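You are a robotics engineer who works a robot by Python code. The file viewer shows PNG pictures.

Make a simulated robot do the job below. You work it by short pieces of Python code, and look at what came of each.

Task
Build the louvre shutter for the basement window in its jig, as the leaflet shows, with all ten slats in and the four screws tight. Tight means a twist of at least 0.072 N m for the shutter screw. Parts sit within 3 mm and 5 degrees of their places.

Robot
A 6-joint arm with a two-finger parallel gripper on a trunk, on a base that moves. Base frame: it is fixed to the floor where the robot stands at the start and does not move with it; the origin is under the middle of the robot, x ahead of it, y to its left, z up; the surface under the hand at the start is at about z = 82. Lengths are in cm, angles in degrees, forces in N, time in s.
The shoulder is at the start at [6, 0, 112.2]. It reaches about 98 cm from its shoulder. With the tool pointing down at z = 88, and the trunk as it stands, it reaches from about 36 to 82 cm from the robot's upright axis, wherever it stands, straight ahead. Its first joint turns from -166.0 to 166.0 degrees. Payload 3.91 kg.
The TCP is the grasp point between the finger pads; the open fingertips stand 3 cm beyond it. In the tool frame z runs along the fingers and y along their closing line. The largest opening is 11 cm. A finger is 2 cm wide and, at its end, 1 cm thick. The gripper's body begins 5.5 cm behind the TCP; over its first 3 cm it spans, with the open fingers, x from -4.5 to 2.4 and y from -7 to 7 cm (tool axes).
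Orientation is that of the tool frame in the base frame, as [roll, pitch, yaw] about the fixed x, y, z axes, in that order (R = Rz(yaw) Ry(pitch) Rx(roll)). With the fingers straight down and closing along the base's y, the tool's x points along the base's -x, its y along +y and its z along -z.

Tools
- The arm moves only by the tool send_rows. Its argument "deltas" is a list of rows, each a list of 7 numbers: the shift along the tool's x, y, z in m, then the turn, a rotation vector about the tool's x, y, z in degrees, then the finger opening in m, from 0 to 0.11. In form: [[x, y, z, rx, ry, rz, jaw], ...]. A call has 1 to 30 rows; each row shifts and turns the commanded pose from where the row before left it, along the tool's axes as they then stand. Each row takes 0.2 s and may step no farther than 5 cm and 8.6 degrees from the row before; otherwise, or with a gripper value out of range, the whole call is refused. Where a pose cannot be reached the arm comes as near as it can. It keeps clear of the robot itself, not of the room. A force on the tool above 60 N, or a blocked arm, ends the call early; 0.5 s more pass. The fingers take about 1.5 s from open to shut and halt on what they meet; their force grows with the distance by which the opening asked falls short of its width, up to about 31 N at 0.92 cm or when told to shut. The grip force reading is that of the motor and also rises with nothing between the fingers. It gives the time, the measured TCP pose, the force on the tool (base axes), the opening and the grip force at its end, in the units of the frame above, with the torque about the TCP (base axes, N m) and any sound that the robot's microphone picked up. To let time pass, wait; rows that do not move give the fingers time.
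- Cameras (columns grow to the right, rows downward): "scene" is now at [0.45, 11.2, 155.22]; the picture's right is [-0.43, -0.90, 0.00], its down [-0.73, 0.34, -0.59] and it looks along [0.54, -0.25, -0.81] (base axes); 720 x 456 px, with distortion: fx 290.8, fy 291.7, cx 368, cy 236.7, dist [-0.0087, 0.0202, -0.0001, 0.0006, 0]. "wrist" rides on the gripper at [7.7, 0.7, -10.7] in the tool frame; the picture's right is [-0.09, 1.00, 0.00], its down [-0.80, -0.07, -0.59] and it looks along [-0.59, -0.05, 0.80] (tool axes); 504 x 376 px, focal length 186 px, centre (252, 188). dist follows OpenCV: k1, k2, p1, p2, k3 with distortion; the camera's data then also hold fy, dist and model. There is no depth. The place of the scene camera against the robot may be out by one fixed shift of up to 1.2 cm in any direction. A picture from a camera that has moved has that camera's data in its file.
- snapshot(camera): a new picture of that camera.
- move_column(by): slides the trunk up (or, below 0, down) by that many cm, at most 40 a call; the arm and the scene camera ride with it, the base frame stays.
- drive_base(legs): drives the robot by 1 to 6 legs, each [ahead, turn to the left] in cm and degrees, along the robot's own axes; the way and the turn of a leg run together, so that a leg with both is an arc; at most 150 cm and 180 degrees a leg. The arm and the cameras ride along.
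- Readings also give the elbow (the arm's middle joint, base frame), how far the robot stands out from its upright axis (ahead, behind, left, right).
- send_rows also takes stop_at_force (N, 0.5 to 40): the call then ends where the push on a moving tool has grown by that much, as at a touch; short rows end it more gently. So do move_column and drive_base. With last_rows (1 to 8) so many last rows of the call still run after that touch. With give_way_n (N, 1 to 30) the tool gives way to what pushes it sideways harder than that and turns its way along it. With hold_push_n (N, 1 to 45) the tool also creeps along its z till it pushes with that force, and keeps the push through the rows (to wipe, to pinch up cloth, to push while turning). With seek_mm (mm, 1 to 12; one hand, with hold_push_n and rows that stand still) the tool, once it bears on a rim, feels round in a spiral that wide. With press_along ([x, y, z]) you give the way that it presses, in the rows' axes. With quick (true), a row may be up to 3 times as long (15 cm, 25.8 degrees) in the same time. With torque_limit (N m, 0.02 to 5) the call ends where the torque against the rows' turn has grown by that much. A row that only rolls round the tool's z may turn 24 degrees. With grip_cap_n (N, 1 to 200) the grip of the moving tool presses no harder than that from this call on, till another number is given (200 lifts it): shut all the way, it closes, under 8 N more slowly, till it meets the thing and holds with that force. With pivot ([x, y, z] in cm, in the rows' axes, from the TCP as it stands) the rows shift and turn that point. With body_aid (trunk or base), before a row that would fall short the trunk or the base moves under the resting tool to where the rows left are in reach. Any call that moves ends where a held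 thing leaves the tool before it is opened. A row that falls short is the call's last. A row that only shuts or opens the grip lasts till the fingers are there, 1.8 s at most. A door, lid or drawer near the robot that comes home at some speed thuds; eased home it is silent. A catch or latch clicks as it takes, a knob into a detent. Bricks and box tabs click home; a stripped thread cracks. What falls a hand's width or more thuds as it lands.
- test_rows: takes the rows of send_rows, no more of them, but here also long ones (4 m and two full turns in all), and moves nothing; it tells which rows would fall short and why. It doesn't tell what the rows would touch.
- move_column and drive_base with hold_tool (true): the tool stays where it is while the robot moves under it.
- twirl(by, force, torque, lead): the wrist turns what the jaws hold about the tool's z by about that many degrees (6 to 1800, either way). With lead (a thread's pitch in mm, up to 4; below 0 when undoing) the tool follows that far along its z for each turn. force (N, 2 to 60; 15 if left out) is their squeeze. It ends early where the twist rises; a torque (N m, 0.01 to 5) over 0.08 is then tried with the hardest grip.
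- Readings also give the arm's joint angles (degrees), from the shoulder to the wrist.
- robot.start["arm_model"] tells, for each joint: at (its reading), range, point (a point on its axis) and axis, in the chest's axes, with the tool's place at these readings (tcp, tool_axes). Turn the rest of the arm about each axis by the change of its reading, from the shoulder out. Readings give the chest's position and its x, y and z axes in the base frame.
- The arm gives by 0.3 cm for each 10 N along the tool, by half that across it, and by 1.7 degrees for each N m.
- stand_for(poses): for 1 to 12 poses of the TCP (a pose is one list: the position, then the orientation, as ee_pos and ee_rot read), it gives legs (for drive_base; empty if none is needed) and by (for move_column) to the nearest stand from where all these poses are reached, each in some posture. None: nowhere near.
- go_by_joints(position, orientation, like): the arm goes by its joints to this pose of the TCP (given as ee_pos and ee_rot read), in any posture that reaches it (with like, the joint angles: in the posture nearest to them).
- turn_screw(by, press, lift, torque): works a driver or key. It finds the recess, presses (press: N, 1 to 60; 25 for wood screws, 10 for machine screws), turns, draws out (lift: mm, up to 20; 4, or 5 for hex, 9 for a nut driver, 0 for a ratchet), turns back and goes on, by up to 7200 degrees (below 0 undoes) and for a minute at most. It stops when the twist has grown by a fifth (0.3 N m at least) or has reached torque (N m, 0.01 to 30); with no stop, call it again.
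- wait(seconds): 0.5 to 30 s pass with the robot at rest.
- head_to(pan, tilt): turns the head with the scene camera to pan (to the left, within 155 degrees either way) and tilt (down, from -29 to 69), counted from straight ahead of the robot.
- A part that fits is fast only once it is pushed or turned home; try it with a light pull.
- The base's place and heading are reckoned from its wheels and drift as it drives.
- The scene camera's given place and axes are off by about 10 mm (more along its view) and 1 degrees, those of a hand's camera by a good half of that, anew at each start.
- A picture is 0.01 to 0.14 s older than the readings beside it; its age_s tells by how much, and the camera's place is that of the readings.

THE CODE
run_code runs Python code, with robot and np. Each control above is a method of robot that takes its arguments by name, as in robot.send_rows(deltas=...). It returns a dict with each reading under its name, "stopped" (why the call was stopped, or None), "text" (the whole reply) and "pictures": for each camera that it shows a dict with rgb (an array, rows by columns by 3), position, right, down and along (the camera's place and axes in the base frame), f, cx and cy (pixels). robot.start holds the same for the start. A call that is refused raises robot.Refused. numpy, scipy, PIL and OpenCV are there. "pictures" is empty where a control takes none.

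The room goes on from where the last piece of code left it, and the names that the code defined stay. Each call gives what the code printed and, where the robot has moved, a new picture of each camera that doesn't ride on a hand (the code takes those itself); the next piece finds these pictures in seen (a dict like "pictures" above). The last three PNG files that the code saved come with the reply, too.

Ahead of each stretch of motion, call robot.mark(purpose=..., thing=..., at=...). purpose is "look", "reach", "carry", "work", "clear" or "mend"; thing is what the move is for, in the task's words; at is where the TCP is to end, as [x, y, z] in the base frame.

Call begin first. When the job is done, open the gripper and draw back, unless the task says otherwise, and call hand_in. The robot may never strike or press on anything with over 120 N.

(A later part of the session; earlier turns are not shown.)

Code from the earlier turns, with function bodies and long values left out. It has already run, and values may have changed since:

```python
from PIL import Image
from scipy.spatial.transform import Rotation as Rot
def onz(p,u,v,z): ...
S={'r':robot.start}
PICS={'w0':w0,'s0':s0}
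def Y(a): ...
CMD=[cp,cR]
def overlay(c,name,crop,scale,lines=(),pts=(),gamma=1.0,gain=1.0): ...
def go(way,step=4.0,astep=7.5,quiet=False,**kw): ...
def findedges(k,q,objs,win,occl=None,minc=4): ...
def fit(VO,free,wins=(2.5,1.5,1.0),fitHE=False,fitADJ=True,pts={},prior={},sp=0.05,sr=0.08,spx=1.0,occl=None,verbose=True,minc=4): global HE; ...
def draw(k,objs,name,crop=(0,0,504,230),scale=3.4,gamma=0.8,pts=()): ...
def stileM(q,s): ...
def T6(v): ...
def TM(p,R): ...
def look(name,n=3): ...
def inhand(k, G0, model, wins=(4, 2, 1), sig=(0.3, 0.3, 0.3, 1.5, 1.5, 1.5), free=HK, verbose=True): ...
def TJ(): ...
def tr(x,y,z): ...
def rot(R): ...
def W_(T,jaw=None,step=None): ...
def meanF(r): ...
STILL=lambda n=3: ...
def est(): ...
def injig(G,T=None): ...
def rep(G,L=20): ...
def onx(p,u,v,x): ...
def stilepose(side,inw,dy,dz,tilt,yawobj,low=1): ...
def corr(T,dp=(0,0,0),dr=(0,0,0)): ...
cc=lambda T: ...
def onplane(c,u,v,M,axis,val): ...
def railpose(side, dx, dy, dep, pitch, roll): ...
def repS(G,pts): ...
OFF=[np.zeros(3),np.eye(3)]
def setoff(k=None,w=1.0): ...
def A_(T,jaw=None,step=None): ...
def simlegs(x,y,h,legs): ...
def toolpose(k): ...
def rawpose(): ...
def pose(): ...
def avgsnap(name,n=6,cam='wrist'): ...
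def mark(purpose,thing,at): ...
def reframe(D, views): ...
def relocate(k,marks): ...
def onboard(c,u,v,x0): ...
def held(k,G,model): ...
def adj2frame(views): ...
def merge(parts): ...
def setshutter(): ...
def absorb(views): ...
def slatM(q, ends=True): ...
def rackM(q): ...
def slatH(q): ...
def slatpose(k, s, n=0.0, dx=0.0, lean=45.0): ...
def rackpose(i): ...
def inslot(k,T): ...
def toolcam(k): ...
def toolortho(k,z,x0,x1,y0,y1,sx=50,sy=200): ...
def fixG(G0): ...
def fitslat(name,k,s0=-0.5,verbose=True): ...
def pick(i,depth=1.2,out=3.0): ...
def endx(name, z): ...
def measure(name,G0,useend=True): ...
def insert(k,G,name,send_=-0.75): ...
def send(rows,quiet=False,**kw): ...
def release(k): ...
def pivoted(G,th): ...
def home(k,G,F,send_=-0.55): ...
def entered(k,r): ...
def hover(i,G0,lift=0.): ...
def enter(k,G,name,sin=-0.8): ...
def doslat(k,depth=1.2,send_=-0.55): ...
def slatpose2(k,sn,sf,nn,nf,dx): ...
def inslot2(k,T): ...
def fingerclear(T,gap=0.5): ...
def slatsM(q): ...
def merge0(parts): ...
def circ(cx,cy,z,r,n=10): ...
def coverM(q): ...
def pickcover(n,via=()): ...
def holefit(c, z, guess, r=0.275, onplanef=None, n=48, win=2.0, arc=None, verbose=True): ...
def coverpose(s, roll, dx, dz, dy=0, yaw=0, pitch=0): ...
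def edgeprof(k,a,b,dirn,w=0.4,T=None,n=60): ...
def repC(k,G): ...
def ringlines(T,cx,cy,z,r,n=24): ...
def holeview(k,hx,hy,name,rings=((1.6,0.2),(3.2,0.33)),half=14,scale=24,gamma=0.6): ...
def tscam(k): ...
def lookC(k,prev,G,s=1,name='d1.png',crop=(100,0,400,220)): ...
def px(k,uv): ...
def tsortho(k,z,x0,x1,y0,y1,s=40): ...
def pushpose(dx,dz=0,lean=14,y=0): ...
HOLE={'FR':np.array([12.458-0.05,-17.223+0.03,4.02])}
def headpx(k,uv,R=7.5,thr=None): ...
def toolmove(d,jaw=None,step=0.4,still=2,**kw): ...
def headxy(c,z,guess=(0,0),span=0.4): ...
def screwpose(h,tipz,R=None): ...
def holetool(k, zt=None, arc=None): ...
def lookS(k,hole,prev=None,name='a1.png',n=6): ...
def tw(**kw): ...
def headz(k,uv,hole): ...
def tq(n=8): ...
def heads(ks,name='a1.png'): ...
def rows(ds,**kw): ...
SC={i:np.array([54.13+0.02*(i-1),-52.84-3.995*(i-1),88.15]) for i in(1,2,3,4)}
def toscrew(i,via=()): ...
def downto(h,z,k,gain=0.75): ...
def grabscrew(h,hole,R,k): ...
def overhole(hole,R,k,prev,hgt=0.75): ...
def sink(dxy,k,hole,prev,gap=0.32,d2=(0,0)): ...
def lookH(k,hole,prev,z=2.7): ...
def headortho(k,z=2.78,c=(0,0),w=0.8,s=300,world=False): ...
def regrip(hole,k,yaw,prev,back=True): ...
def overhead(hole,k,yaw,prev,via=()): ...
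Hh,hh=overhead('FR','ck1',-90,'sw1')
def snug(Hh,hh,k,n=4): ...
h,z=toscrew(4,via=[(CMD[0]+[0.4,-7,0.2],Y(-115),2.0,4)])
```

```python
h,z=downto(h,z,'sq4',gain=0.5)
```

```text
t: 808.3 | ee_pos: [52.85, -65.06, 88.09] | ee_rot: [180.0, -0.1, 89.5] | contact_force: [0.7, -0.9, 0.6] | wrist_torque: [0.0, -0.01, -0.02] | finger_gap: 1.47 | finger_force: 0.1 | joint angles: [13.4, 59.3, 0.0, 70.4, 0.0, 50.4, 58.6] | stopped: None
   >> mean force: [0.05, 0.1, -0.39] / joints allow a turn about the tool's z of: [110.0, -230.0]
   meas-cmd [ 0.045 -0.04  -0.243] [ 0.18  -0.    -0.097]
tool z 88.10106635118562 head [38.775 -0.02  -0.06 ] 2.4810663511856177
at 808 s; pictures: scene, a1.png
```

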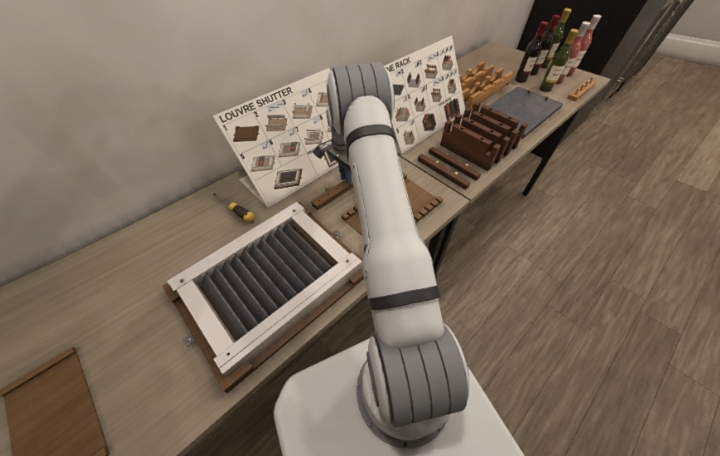

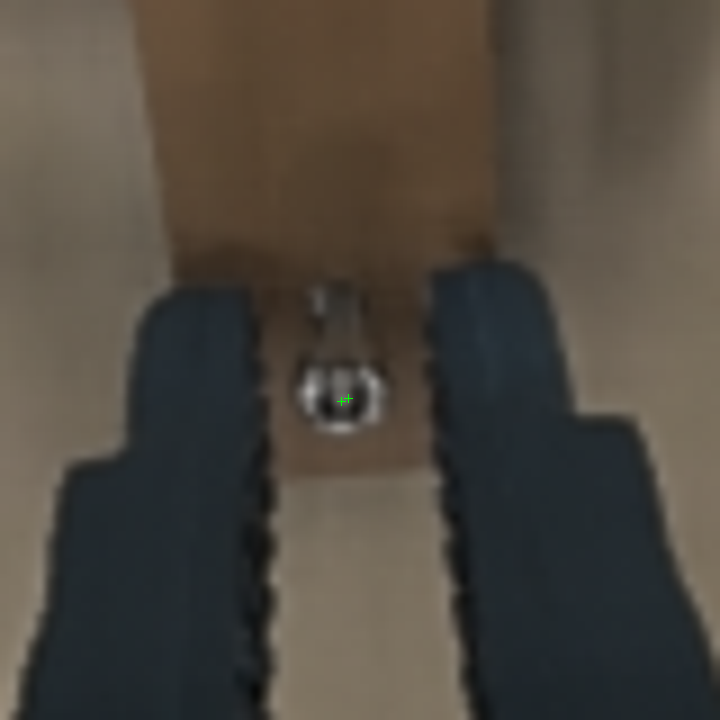

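```python
hh=grabscrew(h*0.5,'NL',Y(-50),'sv4')
b=overlay(toolcam('sv4'),'a1.png',(243,135,273,175),18,pts=[[0,0,2.55],[0,0,5.9]],gamma=0.8)
k='sv4'
print('stile end',edgeprof(k,[-14.7,20,4.02],[-13.7,20,4.02],[0,1,0],w=0.3),'cover end',edgeprof(k,[-13.2,19.95,4.02],[-12.0,19.95,4.02],[0,1,0],w=0.25),'outer',edgeprof(k,[-14.9,18.5,4.02],[-14.9,15,4.02],[1,0,0],w=0.35))
```

```text
t: 809.5 | ee_pos: [52.81, -65.03, 88.1] | ee_rot: [-179.9, -0.1, 89.5] | contact_force: [-0.7, -0.4, -0.3] | wrist_torque: [-0.01, -0.01, 0.01] | finger_gap: 0.84 | finger_force: 31.5 | joint angles: [13.4, 59.2, 0.0, 70.5, 0.0, 50.4, 58.6] | stopped: None
   >> mean force: [-0.55, -0.29, 0.39] / joints allow a turn about the tool's z of: [110.0, -230.0]
   meas-cmd [ 0.023 -0.01  -0.233] [ 0.18   0.1   -0.097]
t: 814.5 | ee_pos: [32.05, -14.66, 94.18] | ee_rot: [179.9, -0.4, 129.4] | contact_force: [-0.2, 0.6, -0.3] | wrist_torque: [-0.03, 0.01, -0.03] | finger_gap: 0.84 | finger_force: 30.7 | joint angles: [-40.9, 24.9, 0.0, 130.4, 0.9, 24.7, 72.1] | stopped: None
   >> mean force: [-0.6, 1.19, -0.15] / joints allow a turn about the tool's z of: [100.0, -240.0]
   meas-cmd [-0.132  0.059 -0.22 ] [ 0.371  0.18  -0.197]

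sv4/S:n1274 med0.36
{'sv4': array([-0.037,  0.073,  0.074, -0.397, -0.421, -0.049])}
hole [-12.178  17.206] r 0.337 res 0.012
camera at [-12.355  17.468  21.957]
stile end (-0.281, 4, 0) cover end (0.046, 111, 13) outer (-0.089, 53, 172)
at 814 s; pictures: scene, a2.png, d1.png, a1.png
```

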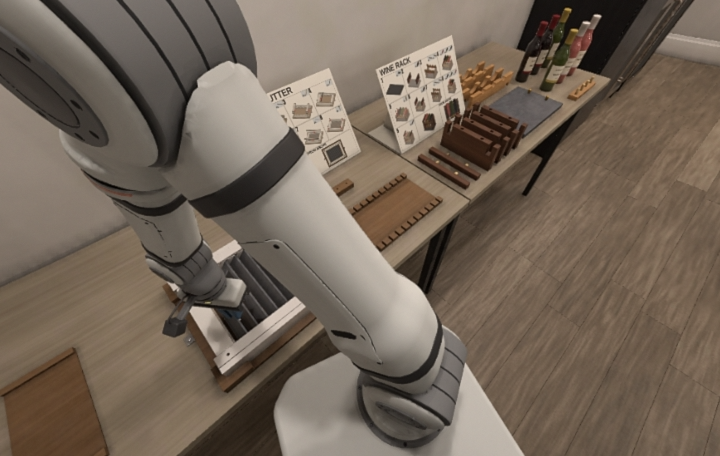

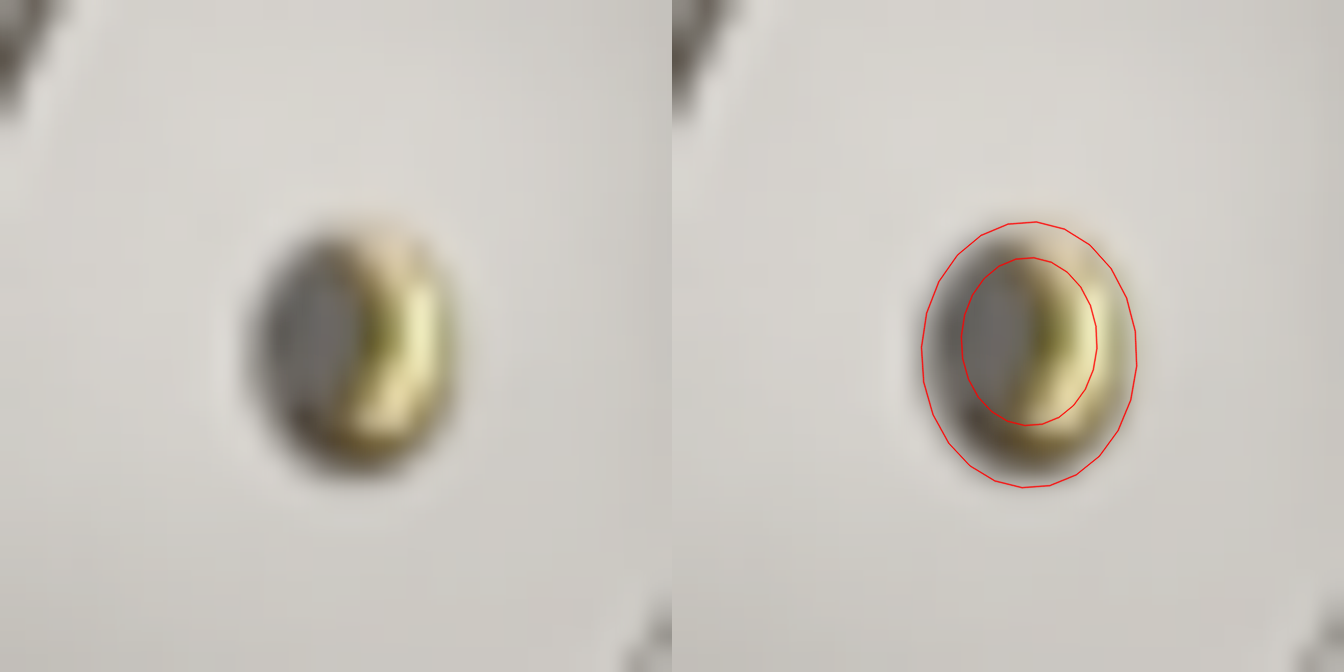

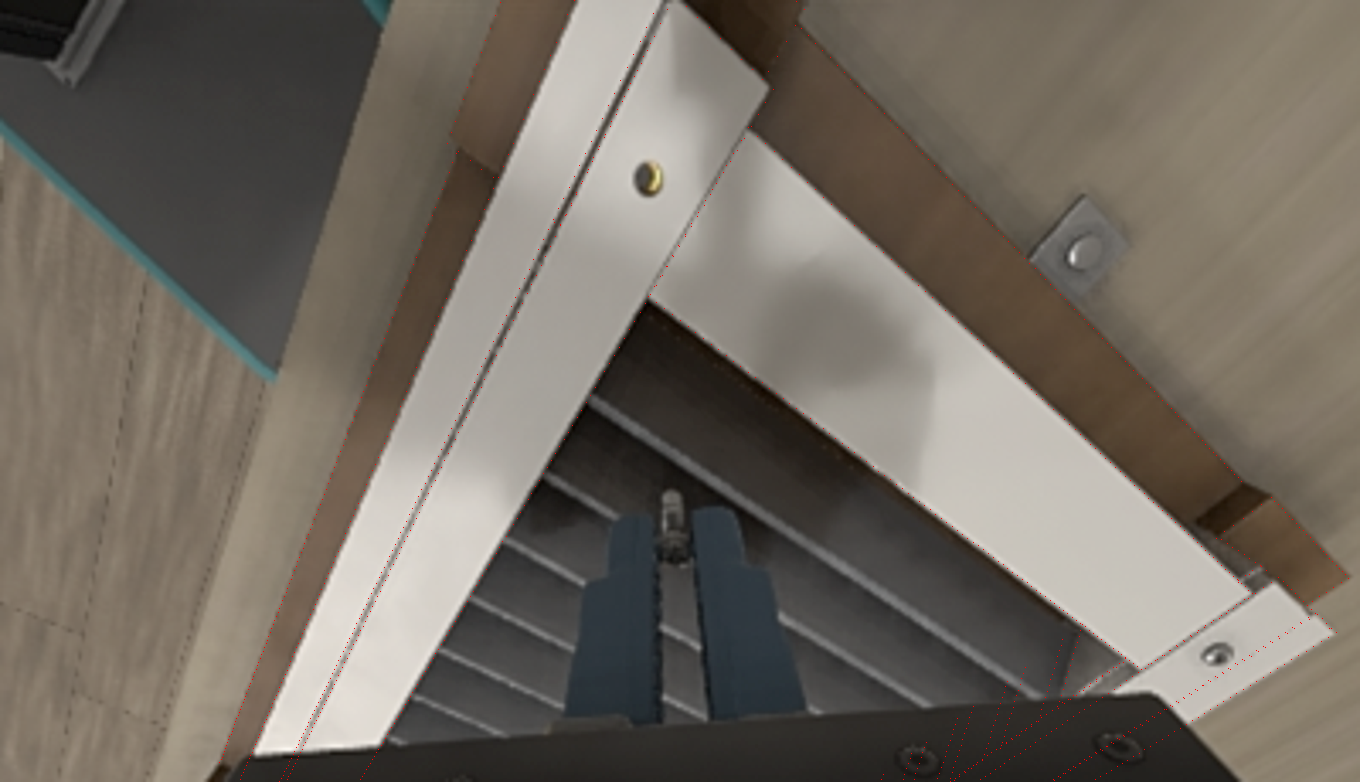

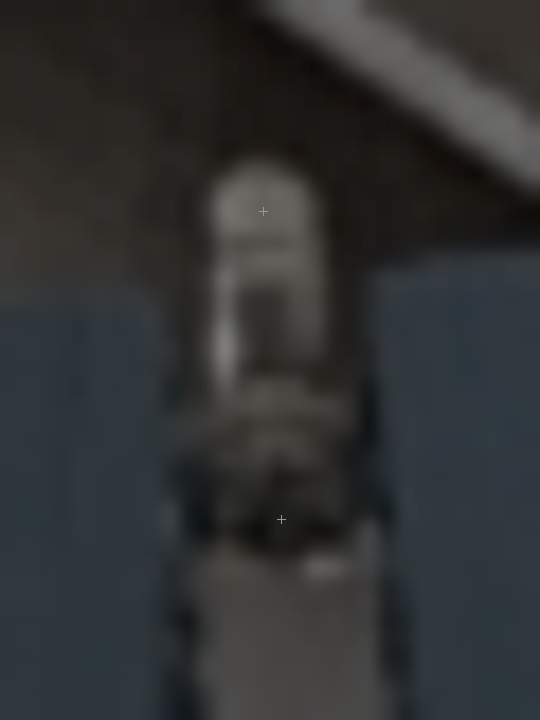

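```python
HOLE['NL']=np.array([-12.19,17.2,4.02])
TIP=onz(toolcam('sv4'),243+263/18,135+207/18,5.9); print(TIP)
setoff('sv4'); OFF[1]=Rot.from_rotvec([-0.2,0,0],degrees=True).as_matrix(); OFF[0]+=np.array([-0.05,0.05,0])
Hh=overhole('NL',Y(-50),'sh4','sv4',hgt=0.7); print(PICS['sh4']['tp'][0][2]-87.24)
```

```text
[0.027 0.001 5.9  ]
   OFF [ 0.214 -0.275  0.191] [-0.008  0.22   0.282]
t: 815.9 | ee_pos: [27.65, -9.02, 93.97] | ee_rot: [179.9, -0.1, 129.4] | contact_force: [-0.4, -1.2, -0.1] | wrist_torque: [0.0, -0.01, 0.0] | finger_gap: 0.84 | finger_force: 31.5 | joint angles: [-51.4, 24.3, 0.0, 132.7, 0.4, 23.0, 83.1] | stopped: None
   >> mean force: [0.08, -0.12, 0.29] / joints allow a turn about the tool's z of: [90.0, -250.0]
   meas-cmd [ 0.115 -0.086 -0.061] [ 0.341 -0.013 -0.197]
sh4 hole in tool [ 0.273 -0.049  6.661] minus tip [ 0.246 -0.05   0.761] ADJ [-0.015  0.049 -0.111  0.011 -0.149 -0.054]
6.772644750024597
at 816 s; pictures: scene, a1.png
```

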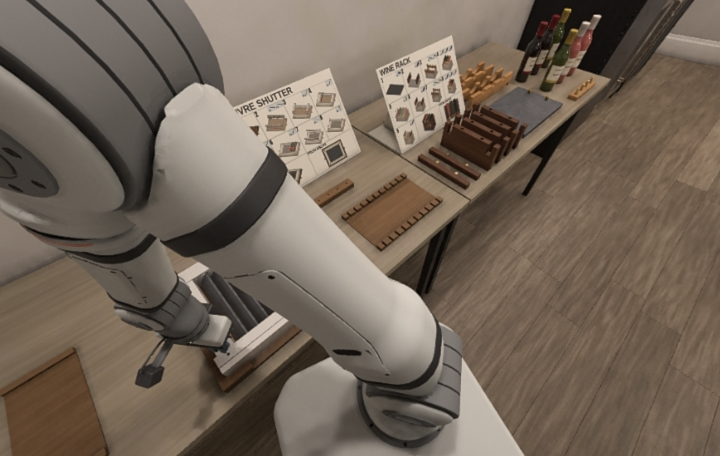

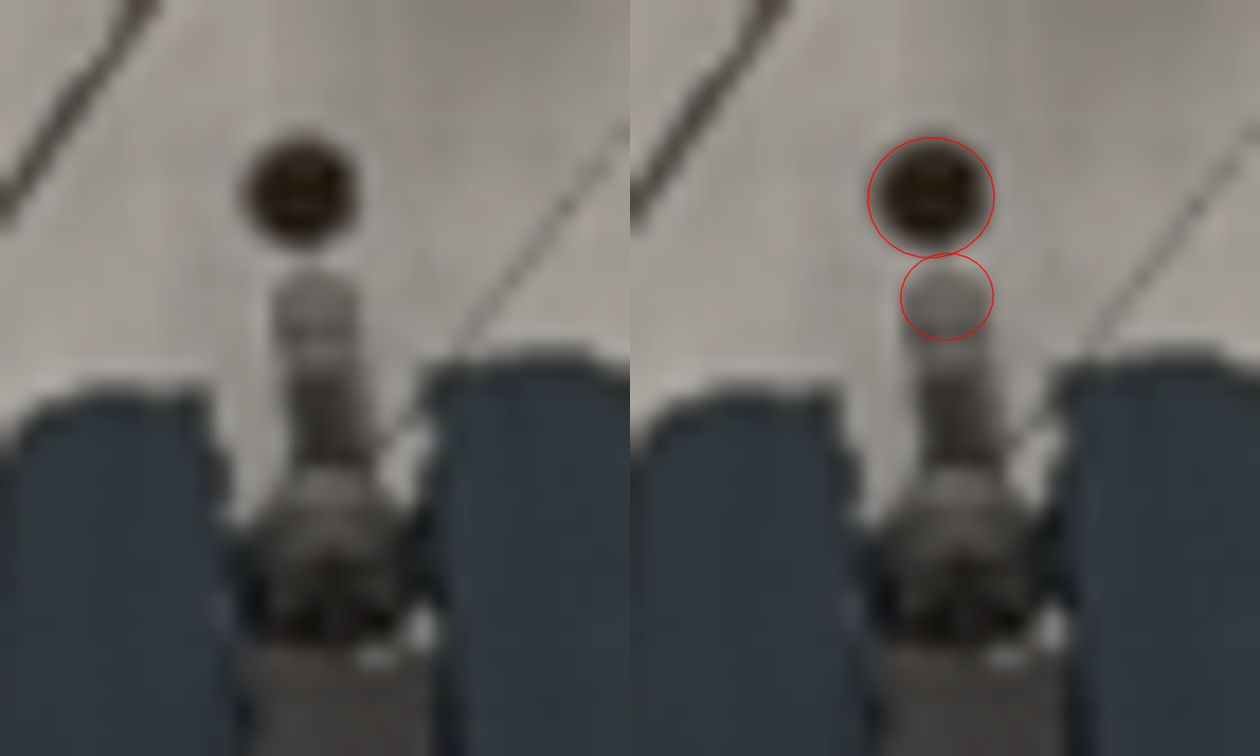

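```python
TIP=np.array([0.005,-0.005,5.9])
toolmove([0.18,-0.06,0.52],step=0.3)
Hh=lookS('sj4','NL','sh4'); print(PICS['sj4']['tp'][0][2]-87.24)
```

```text
t: 816.8 | ee_pos: [27.18, -8.91, 93.43] | ee_rot: [179.9, -0.1, 129.4] | contact_force: [0.7, 0.2, 0.1] | wrist_torque: [0.0, 0.04, 0.01] | finger_gap: 0.84 | finger_force: 30.4 | joint angles: [-51.6, 24.9, 0.0, 133.0, 0.4, 22.1, 83.3] | stopped: None
   >> mean force: [0.02, -0.03, -0.28] / joints allow a turn about the tool's z of: [90.0, -250.0]
   meas-cmd [-0.194 -0.077 -0.081] [ 0.341 -0.013 -0.197]
sj4 hole in tool [0.146 0.079 6.115] minus tip [0.141 0.084 0.215] ADJ [ 0.141  0.013 -0.073 -0.009 -0.171 -0.02 ]
6.187834593742394
at 817 s; pictures: scene, a1.png
```

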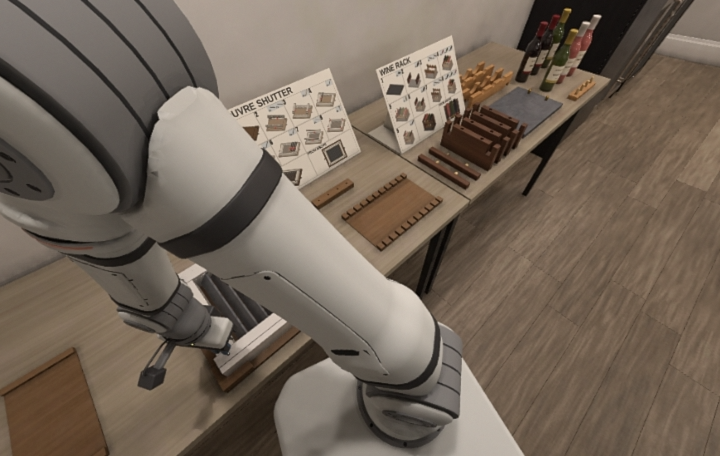

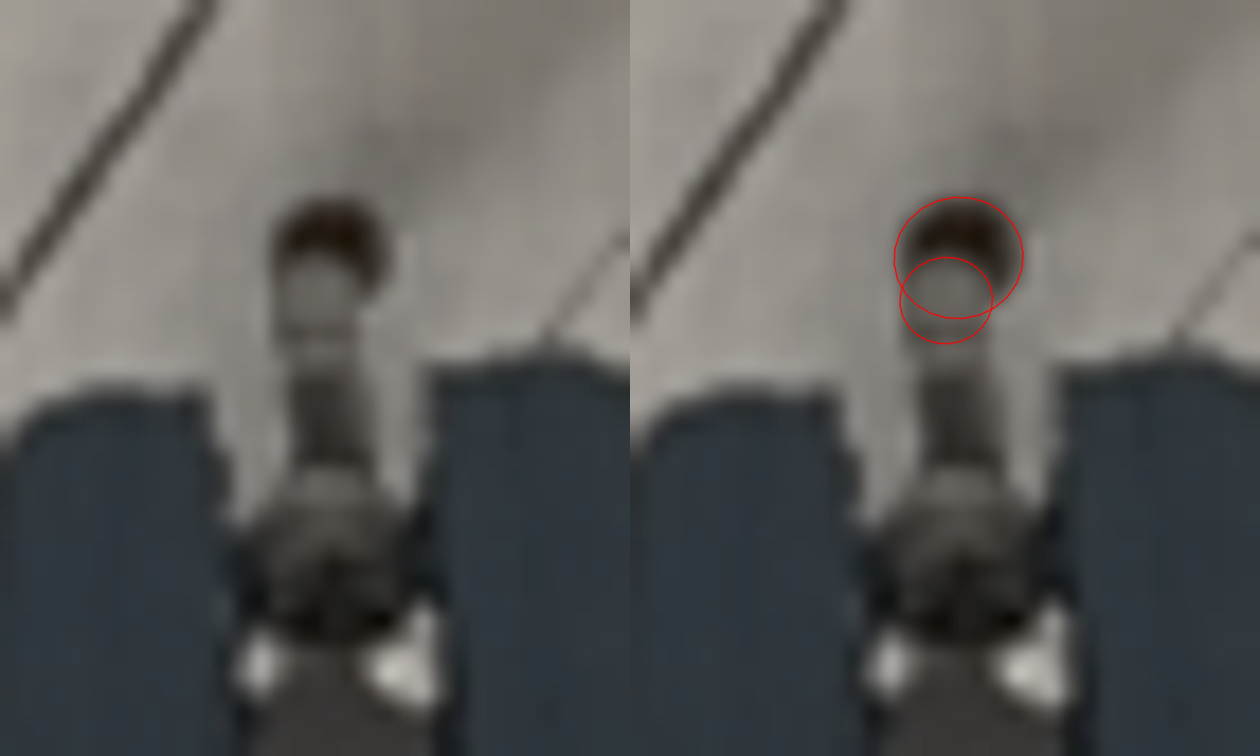

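```python
toolmove([0.10,0.03,0.04],step=0.2)
Hh=lookS('sl4','NL','sj4'); print(PICS['sl4']['tp'][0][2]-87.24)
```

```text
t: 817.5 | ee_pos: [27.23, -8.88, 93.44] | ee_rot: [179.9, -0.1, 129.4] | contact_force: [0.0, -0.1, -0.1] | wrist_torque: [0.01, 0.02, 0.02] | finger_gap: 0.84 | finger_force: 31.5 | joint angles: [-51.8, 24.9, 0.0, 133.0, 0.4, 22.0, 83.5] | stopped: None
   >> mean force: [0.11, -0.1, -0.09] / joints allow a turn about the tool's z of: [90.0, -250.0]
   meas-cmd [-0.103 -0.143 -0.03 ] [ 0.341 -0.013 -0.197]
sl4 hole in tool [0.057 0.071 6.094] minus tip [0.052 0.076 0.194] ADJ [ 0.043  0.093 -0.089  0.    -0.168 -0.017]
6.182732004285896
at 818 s; pictures: scene, a1.png
```

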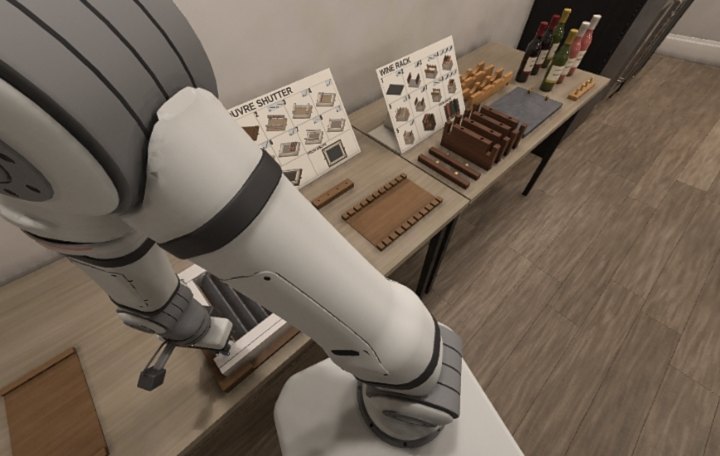

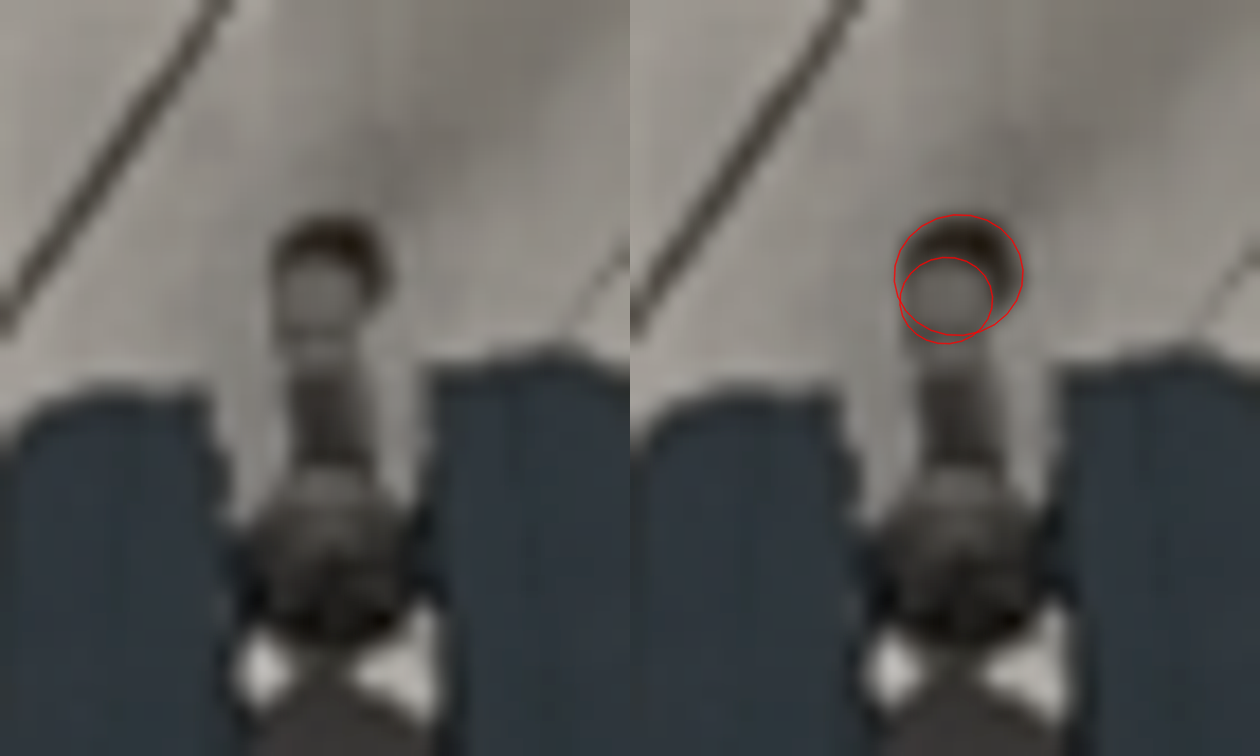

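```python
Hh=sink((0.03,0.03),'sk4','NL','sl4',gap=0.28,d2=(0.0,-0.04))
```

```text
t: 821.3 | ee_pos: [27.16, -8.75, 90.58] | ee_rot: [179.9, -0.1, 129.4] | contact_force: [-1.2, -0.2, -2.2] | wrist_torque: [0.0, -0.02, 0.0] | finger_gap: 0.84 | finger_force: 31.3 | joint angles: [-51.9, 29.4, 0.0, 133.0, 0.4, 17.6, 83.5] | stopped: stopped in row 17: the force on the tool changed by as much as was asked; the commanded pose now lies on the row's line, as far along as the tool got
   >> joints allow a turn about the tool's z of: [90.0, -250.0] / stopped in row 17: the force on the tool changed by as much as was asked; the commanded pose now lies on the row's line, as far along as the tool got
   meas-cmd [-0.147 -0.03   0.   ] [ 0.341 -0.013 -0.197]
sank 2.8599999999999994
sk4 hole in tool [0.012 0.087 3.207] minus tip [ 0.007  0.092 -2.693] ADJ [ 0.042 -0.043 -0.064 -0.038 -0.099  0.101]
tool over cover by reading 3.271010008732617
at 821 s; pictures: scene, a1.png
```

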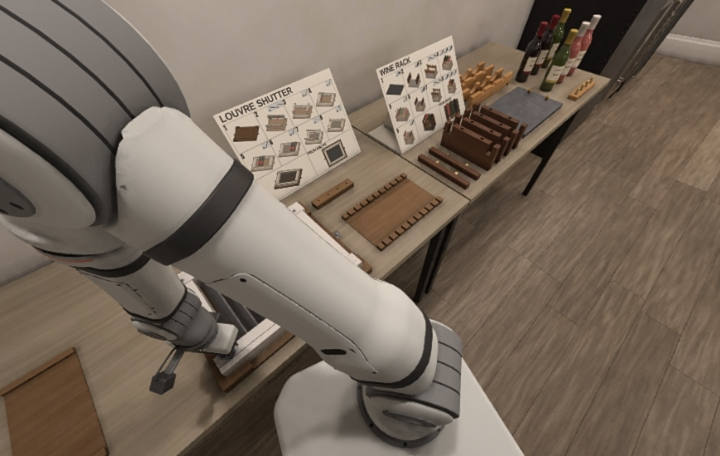

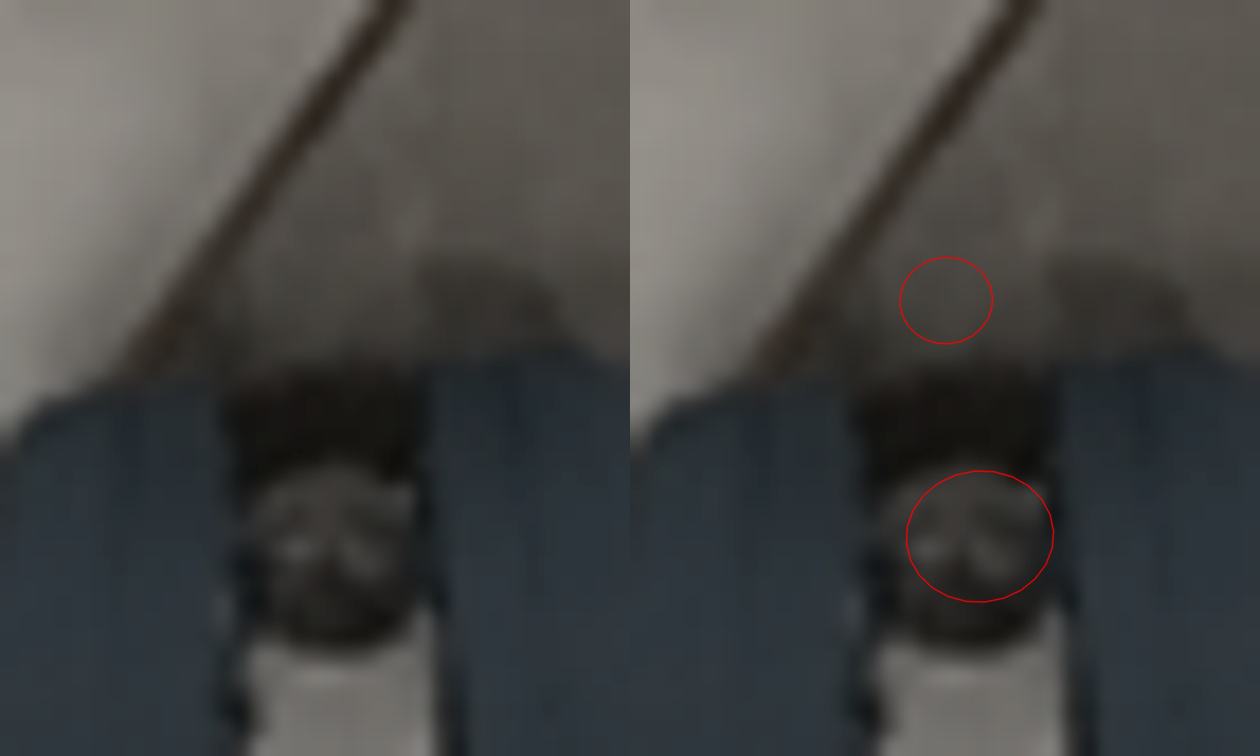

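```python
HOLE['NL']=np.array([-12.26,17.17,4.02])
mark('work','screw',pose()[0]-[0,0,0.15])
r=tw(by=720,force=15,lead=0.65)
lookH('st4','NL','sk4')
```

```text
t: 863.4 | ee_pos: [27.24, -8.75, 90.31] | ee_rot: [-180.0, -0.3, 128.8] | contact_force: [0.1, -0.1, 0.2] | wrist_torque: [-0.03, 0.0, 0.01] | finger_gap: 1.51 | finger_force: 0.0 | joint angles: [-51.9, 29.6, 0.0, 132.9, 0.7, 17.5, 83.9] | stopped: None
   >> mean force: [-0.16, 0.09, 1.01] / fingers rolled: 720.0 / strokes: 5
   dz -0.269999999999996
head in tool [20.302 -0.22   0.   ]
st4 head over cover 0.682 side [-0.013 -0.01 ] tool z over cover 3.16 reading 3.107
at 865 s; pictures: scene, a1.png
```

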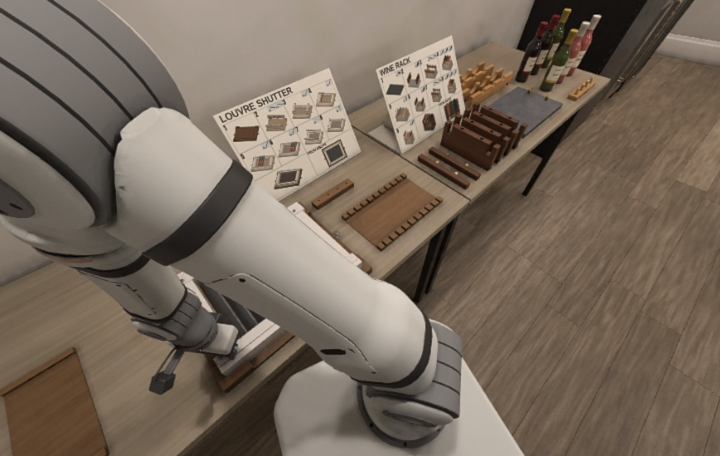

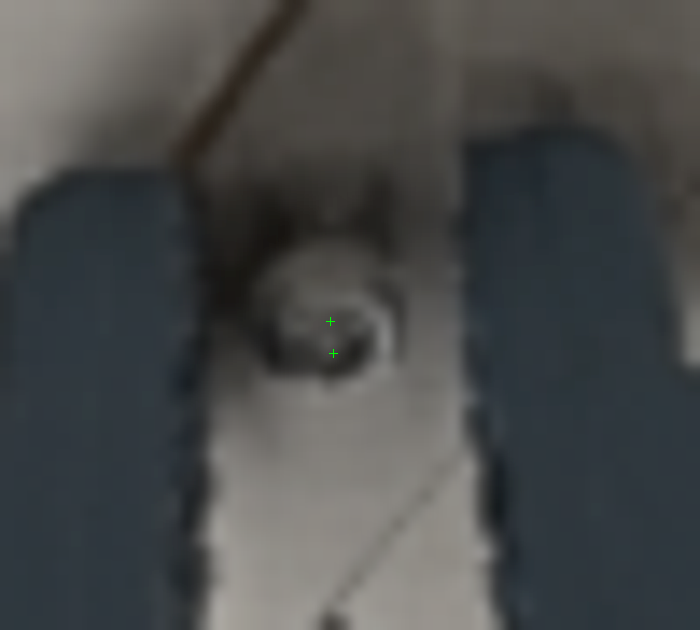

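```python
r=tw(by=1260,force=15,lead=0.02,torque=0.12)
if not r['stopped']: r=tw(by=360,force=15,lead=0.02,torque=0.12)
lookH('su4','NL','st4',z=2.8)
```

```text
t: 896.9 | ee_pos: [27.29, -8.71, 90.32] | ee_rot: [-179.5, -0.8, 172.5] | contact_force: [-0.4, -0.1, 0.6] | wrist_torque: [0.01, -0.01, 0.02] | finger_gap: 1.49 | finger_force: 0.0 | joint angles: [-51.9, 29.9, 0.0, 132.3, 0.3, 18.7, 40.7] | stopped: the twist at the wrist rose to the torque asked for
   >> mean force: [-0.11, -0.55, 0.78] / fingers rolled: 371.0 / strokes: 4 / stopped: the twist at the wrist rose to the torque asked for
   dz 0.009999999999990905
head in tool [23.993 -0.16   0.02 ]
su4 head over cover 0.569 side [-0.001 -0.009] tool z over cover 3.146 reading 3.086
at 897 s; pictures: scene, a1.png
```

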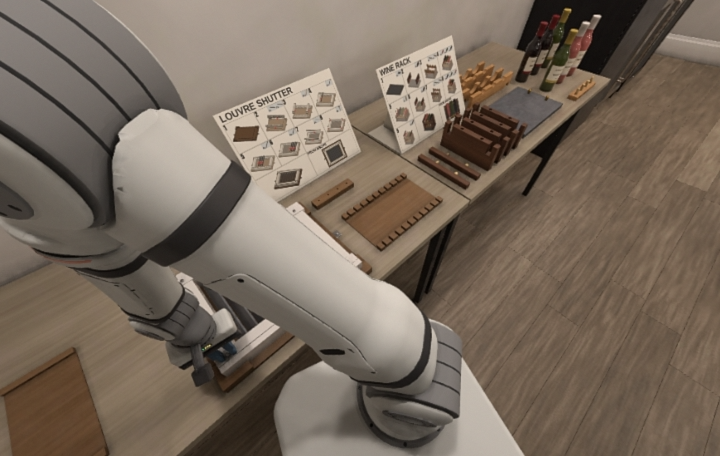

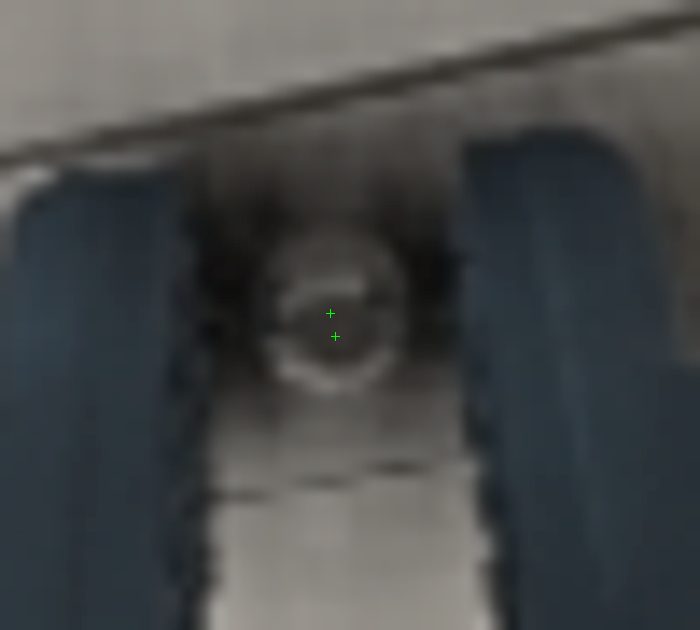

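```python
CMD[0],CMD[1]=pose()
tipnow=CMD[0]+CMD[1][:,2]*2.9; R=Y(-20); tgt=tipnow+[0,0,0.11]-R[:,2]*2.9
mark('mend','screw',tgt)
r=go([(tgt,R,1.5)]+STILL(2))
lookH('sw4','NL','su4',z=2.7)
```

```text
t: 897.8 | ee_pos: [27.33, -8.65, 90.6] | ee_rot: [-179.8, -0.1, 159.5] | contact_force: [-0.6, 0.6, -0.5] | wrist_torque: [-0.02, 0.0, 0.0] | finger_gap: 1.5 | finger_force: 0.1 | joint angles: [-52.1, 29.5, 0.0, 132.8, -0.4, 17.8, 54.4] | stopped: None
   >> mean force: [0.34, 0.0, 0.27] / joints allow a turn about the tool's z of: [120.0, -220.0]
   meas-cmd [0.083 0.08  0.17 ] [-0.154  0.163 -0.097]
head in tool [11.996 -0.04   0.   ]
sw4 head over cover 0.592 side [0.001 0.003] tool z over cover 3.171 reading 3.242
at 898 s; pictures: scene, a1.png
```

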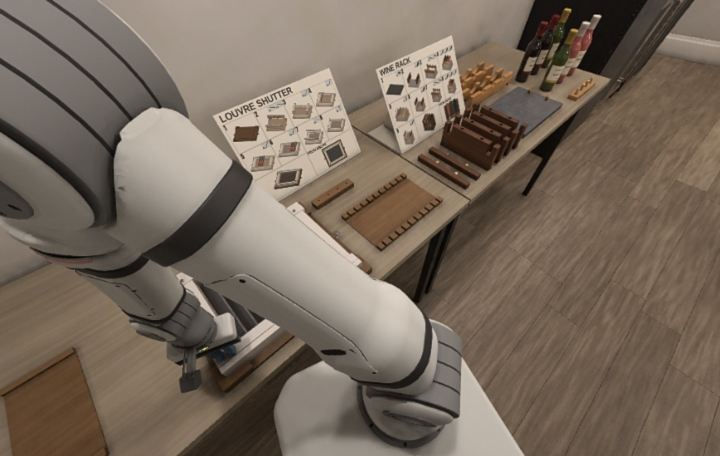

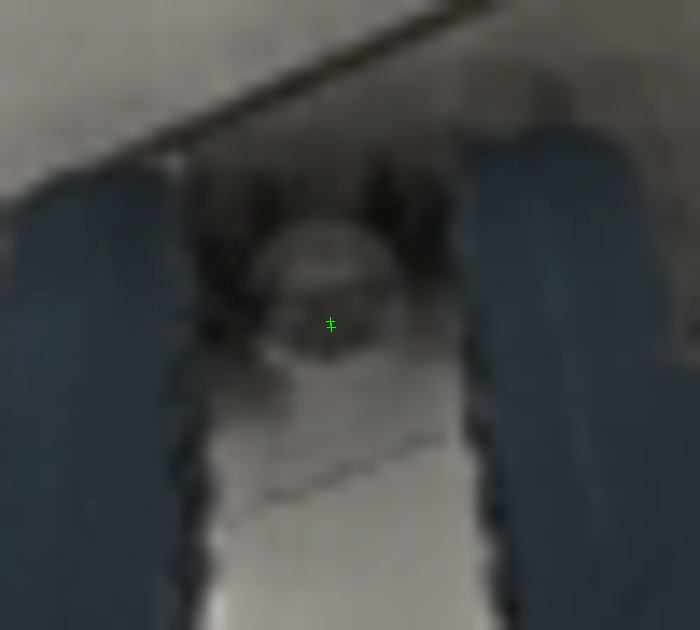

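```python
mark('work','screw',pose()[0])
r=tw(by=900,force=15,lead=0.1,torque=0.12)
lookH('sx4','NL','sw4',z=2.8)
```

```text
t: 961.4 | ee_pos: [27.22, -8.71, 90.56] | ee_rot: [-179.7, 0.1, 120.0] | contact_force: [0.4, -0.9, -0.1] | wrist_torque: [0.0, -0.01, -0.02] | finger_gap: 1.6 | finger_force: 0.0 | joint angles: [-51.9, 29.6, 0.0, 132.8, -0.2, 17.9, 93.5] | stopped: None
   >> mean force: [0.06, 0.02, -0.57] / fingers rolled: 760.0 / strokes: 9
   dz -0.03999999999999204
head in tool [28.995  0.02   0.   ]
sx4 head over cover 0.386 side [-0.023 -0.013] tool z over cover 3.285 reading 3.228
at 961 s; pictures: scene, a1.png
```

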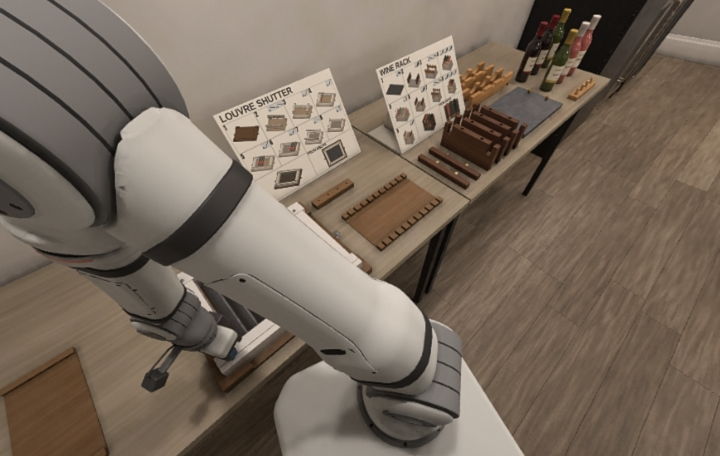

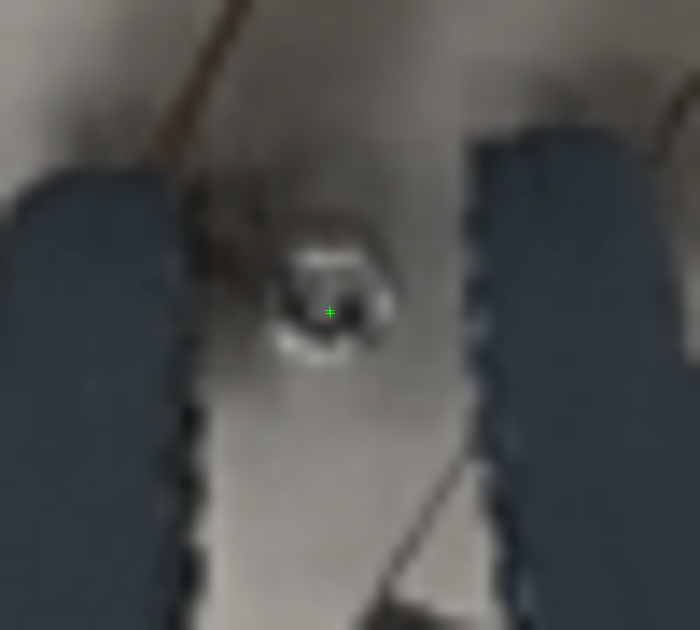

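```python
g=S['r']['finger_gap']/100
r=rows([[0,0,0.0011,0,0,0,g],[0]*6+[g],[0,0,0,0,0,0,0.0],[0]*7]); look('cm4a',8); print('over cover',PICS['cm4a']['tp'][0][2]-87.24)
r=rows([[0,0,0,0,0,3,0.0]]*18,torque_limit=0.12)
look('cm4b',8)
def crosses(ks):
    ims=[headortho(k,z=2.75,w=0.8,s=280) for k in ks]
    ims=[np.clip((im/max(40,np.percentile(im[120:330,120:330],99)))**0.8*255,0,255).astype(np.uint8) for im in ims]
    Image.fromarray(np.hstack(ims)).save('a1.png')
crosses(['sx4','cm4a','cm4b'])
```

```text
t: 962.6 | ee_pos: [27.29, -8.82, 90.37] | ee_rot: [-179.6, 0.1, 120.1] | contact_force: [-1.0, 1.2, 0.1] | wrist_torque: [0.0, 0.0, -0.01] | finger_gap: 0.79 | finger_force: 31.0 | joint angles: [-51.9, 29.7, 0.0, 132.8, -0.2, 17.8, 93.5] | stopped: None
   >> mean force: [-0.4, 0.12, 1.26] / joints allow a turn about the tool's z of: [80.0, -260.0]
over cover 3.131418213398831
t: 967.7 | ee_pos: [27.27, -8.84, 90.37] | ee_rot: [-179.9, 0.0, 108.3] | contact_force: [0.0, 0.8, -0.3] | wrist_torque: [0.05, 0.0, 0.0] | finger_gap: 0.79 | finger_force: 31.4 | joint angles: [-51.8, 29.6, 0.0, 133.0, 0.2, 17.5, 104.8] | stopped: stopped in row 6: the torque grew by the amount asked; the commanded pose is now the measured one
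   >> joints allow a turn about the tool's z of: [70.0, -270.0] / stopped in row 6: the torque grew by the amount asked; the commanded pose is now the measured one
at 971 s; pictures: scene, a1.png
```

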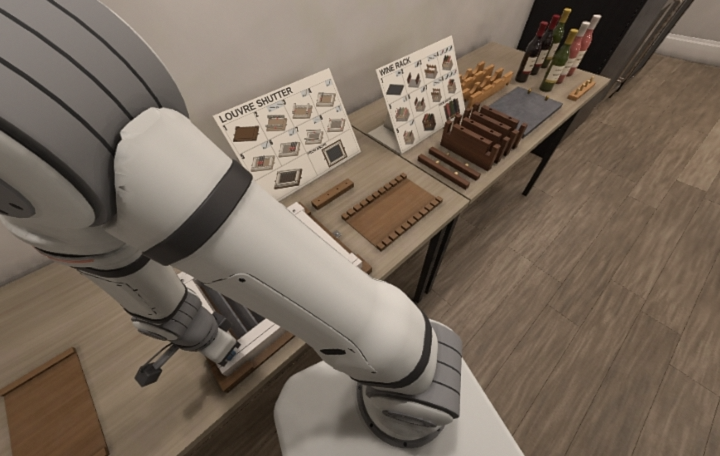

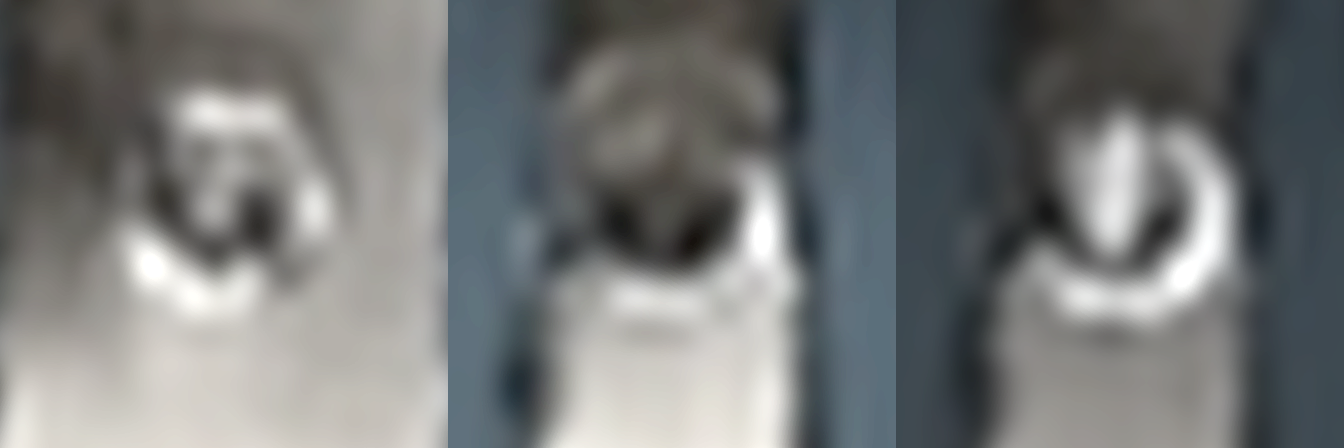

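```python
for i in range(2): r=rows([[0,0,0,0,0,3.5,0.0]]*3)
look('cm4c',8); crosses(['cm4a','cm4b','cm4c'])
```

```text
t: 972.9 | ee_pos: [27.27, -8.81, 90.37] | ee_rot: [-179.6, 0.1, 98.3] | contact_force: [-0.7, 1.2, 0.2] | wrist_torque: [0.08, -0.01, 0.03] | finger_gap: 0.78 | finger_force: 31.5 | joint angles: [-51.9, 29.7, 0.0, 132.8, 0.3, 17.8, 114.7] | stopped: None
   >> joints allow a turn about the tool's z of: [60.0, -290.0]
t: 974.2 | ee_pos: [27.26, -8.78, 90.37] | ee_rot: [-179.6, 0.0, 87.5] | contact_force: [-0.2, -3.1, 9.3] | wrist_torque: [-0.03, 0.0, 0.01] | finger_gap: 0.78 | finger_force: 31.1 | joint angles: [-51.8, 29.7, 0.0, 132.8, 0.7, 17.9, 125.1] | stopped: None
   >> joints allow a turn about the tool's z of: [40.0, -300.0]
at 977 s; pictures: scene, a1.png
```

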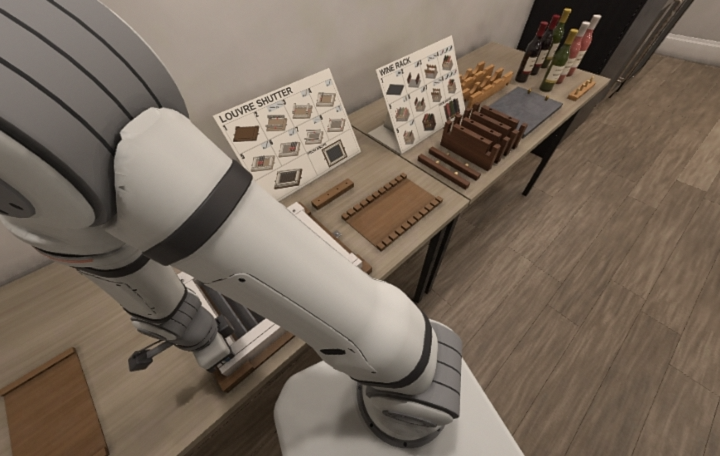

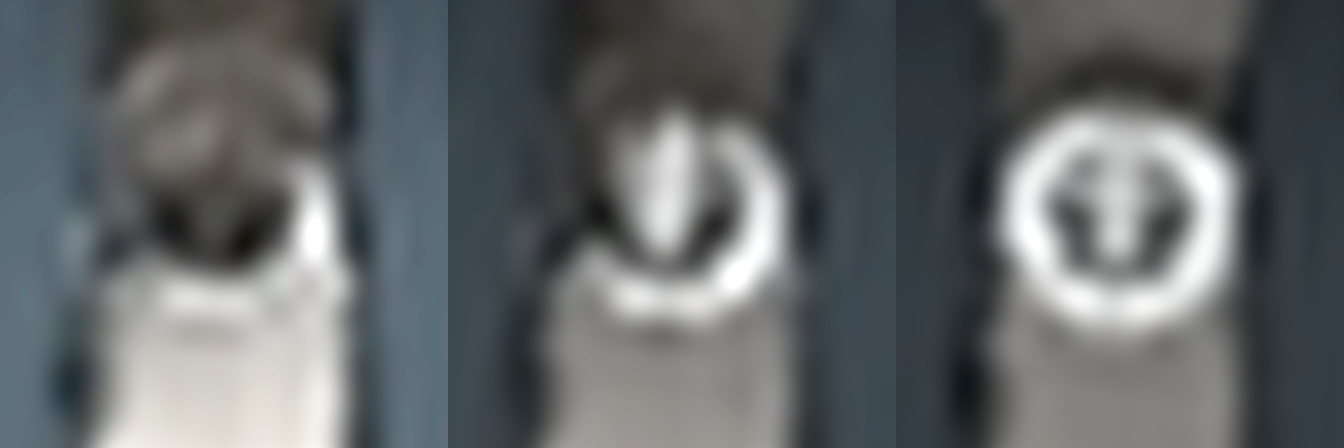

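```python
tq(3)
ks=['cm4c']
for i in range(2):
    r=rows([[0,0,0,0,0,4,0.0]]*4); k=f'cm4d{i}'; look(k,6); ks.append(k)
crosses(ks)
```

```text
torque [-0.003 -0.01   0.03 ] +- [0.03  0.037 0.   ] z: [0.03, 0.03, 0.03] F [-0.23 -0.51  2.54]
t: 985.1 | ee_pos: [27.25, -8.79, 90.37] | ee_rot: [-179.5, 0.0, 71.7] | contact_force: [0.2, 0.3, -1.1] | wrist_torque: [-0.07, 0.07, 0.04] | finger_gap: 0.81 | finger_force: 30.9 | joint angles: [-51.8, 29.7, 0.0, 132.8, 1.0, 17.8, 140.6] | stopped: None
   >> joints allow a turn about the tool's z of: [30.0, -310.0]
t: 988.7 | ee_pos: [27.26, -8.79, 90.37] | ee_rot: [-179.5, 0.2, 55.4] | contact_force: [-3.8, 2.5, 1.5] | wrist_torque: [0.1, 0.09, 0.03] | finger_gap: 0.77 | finger_force: 31.5 | joint angles: [-51.7, 29.7, 0.0, 132.8, 1.3, 17.8, 156.5] | stopped: None
   >> joints allow a turn about the tool's z of: [10.0, -330.0]
at 991 s; pictures: scene, a1.png
```

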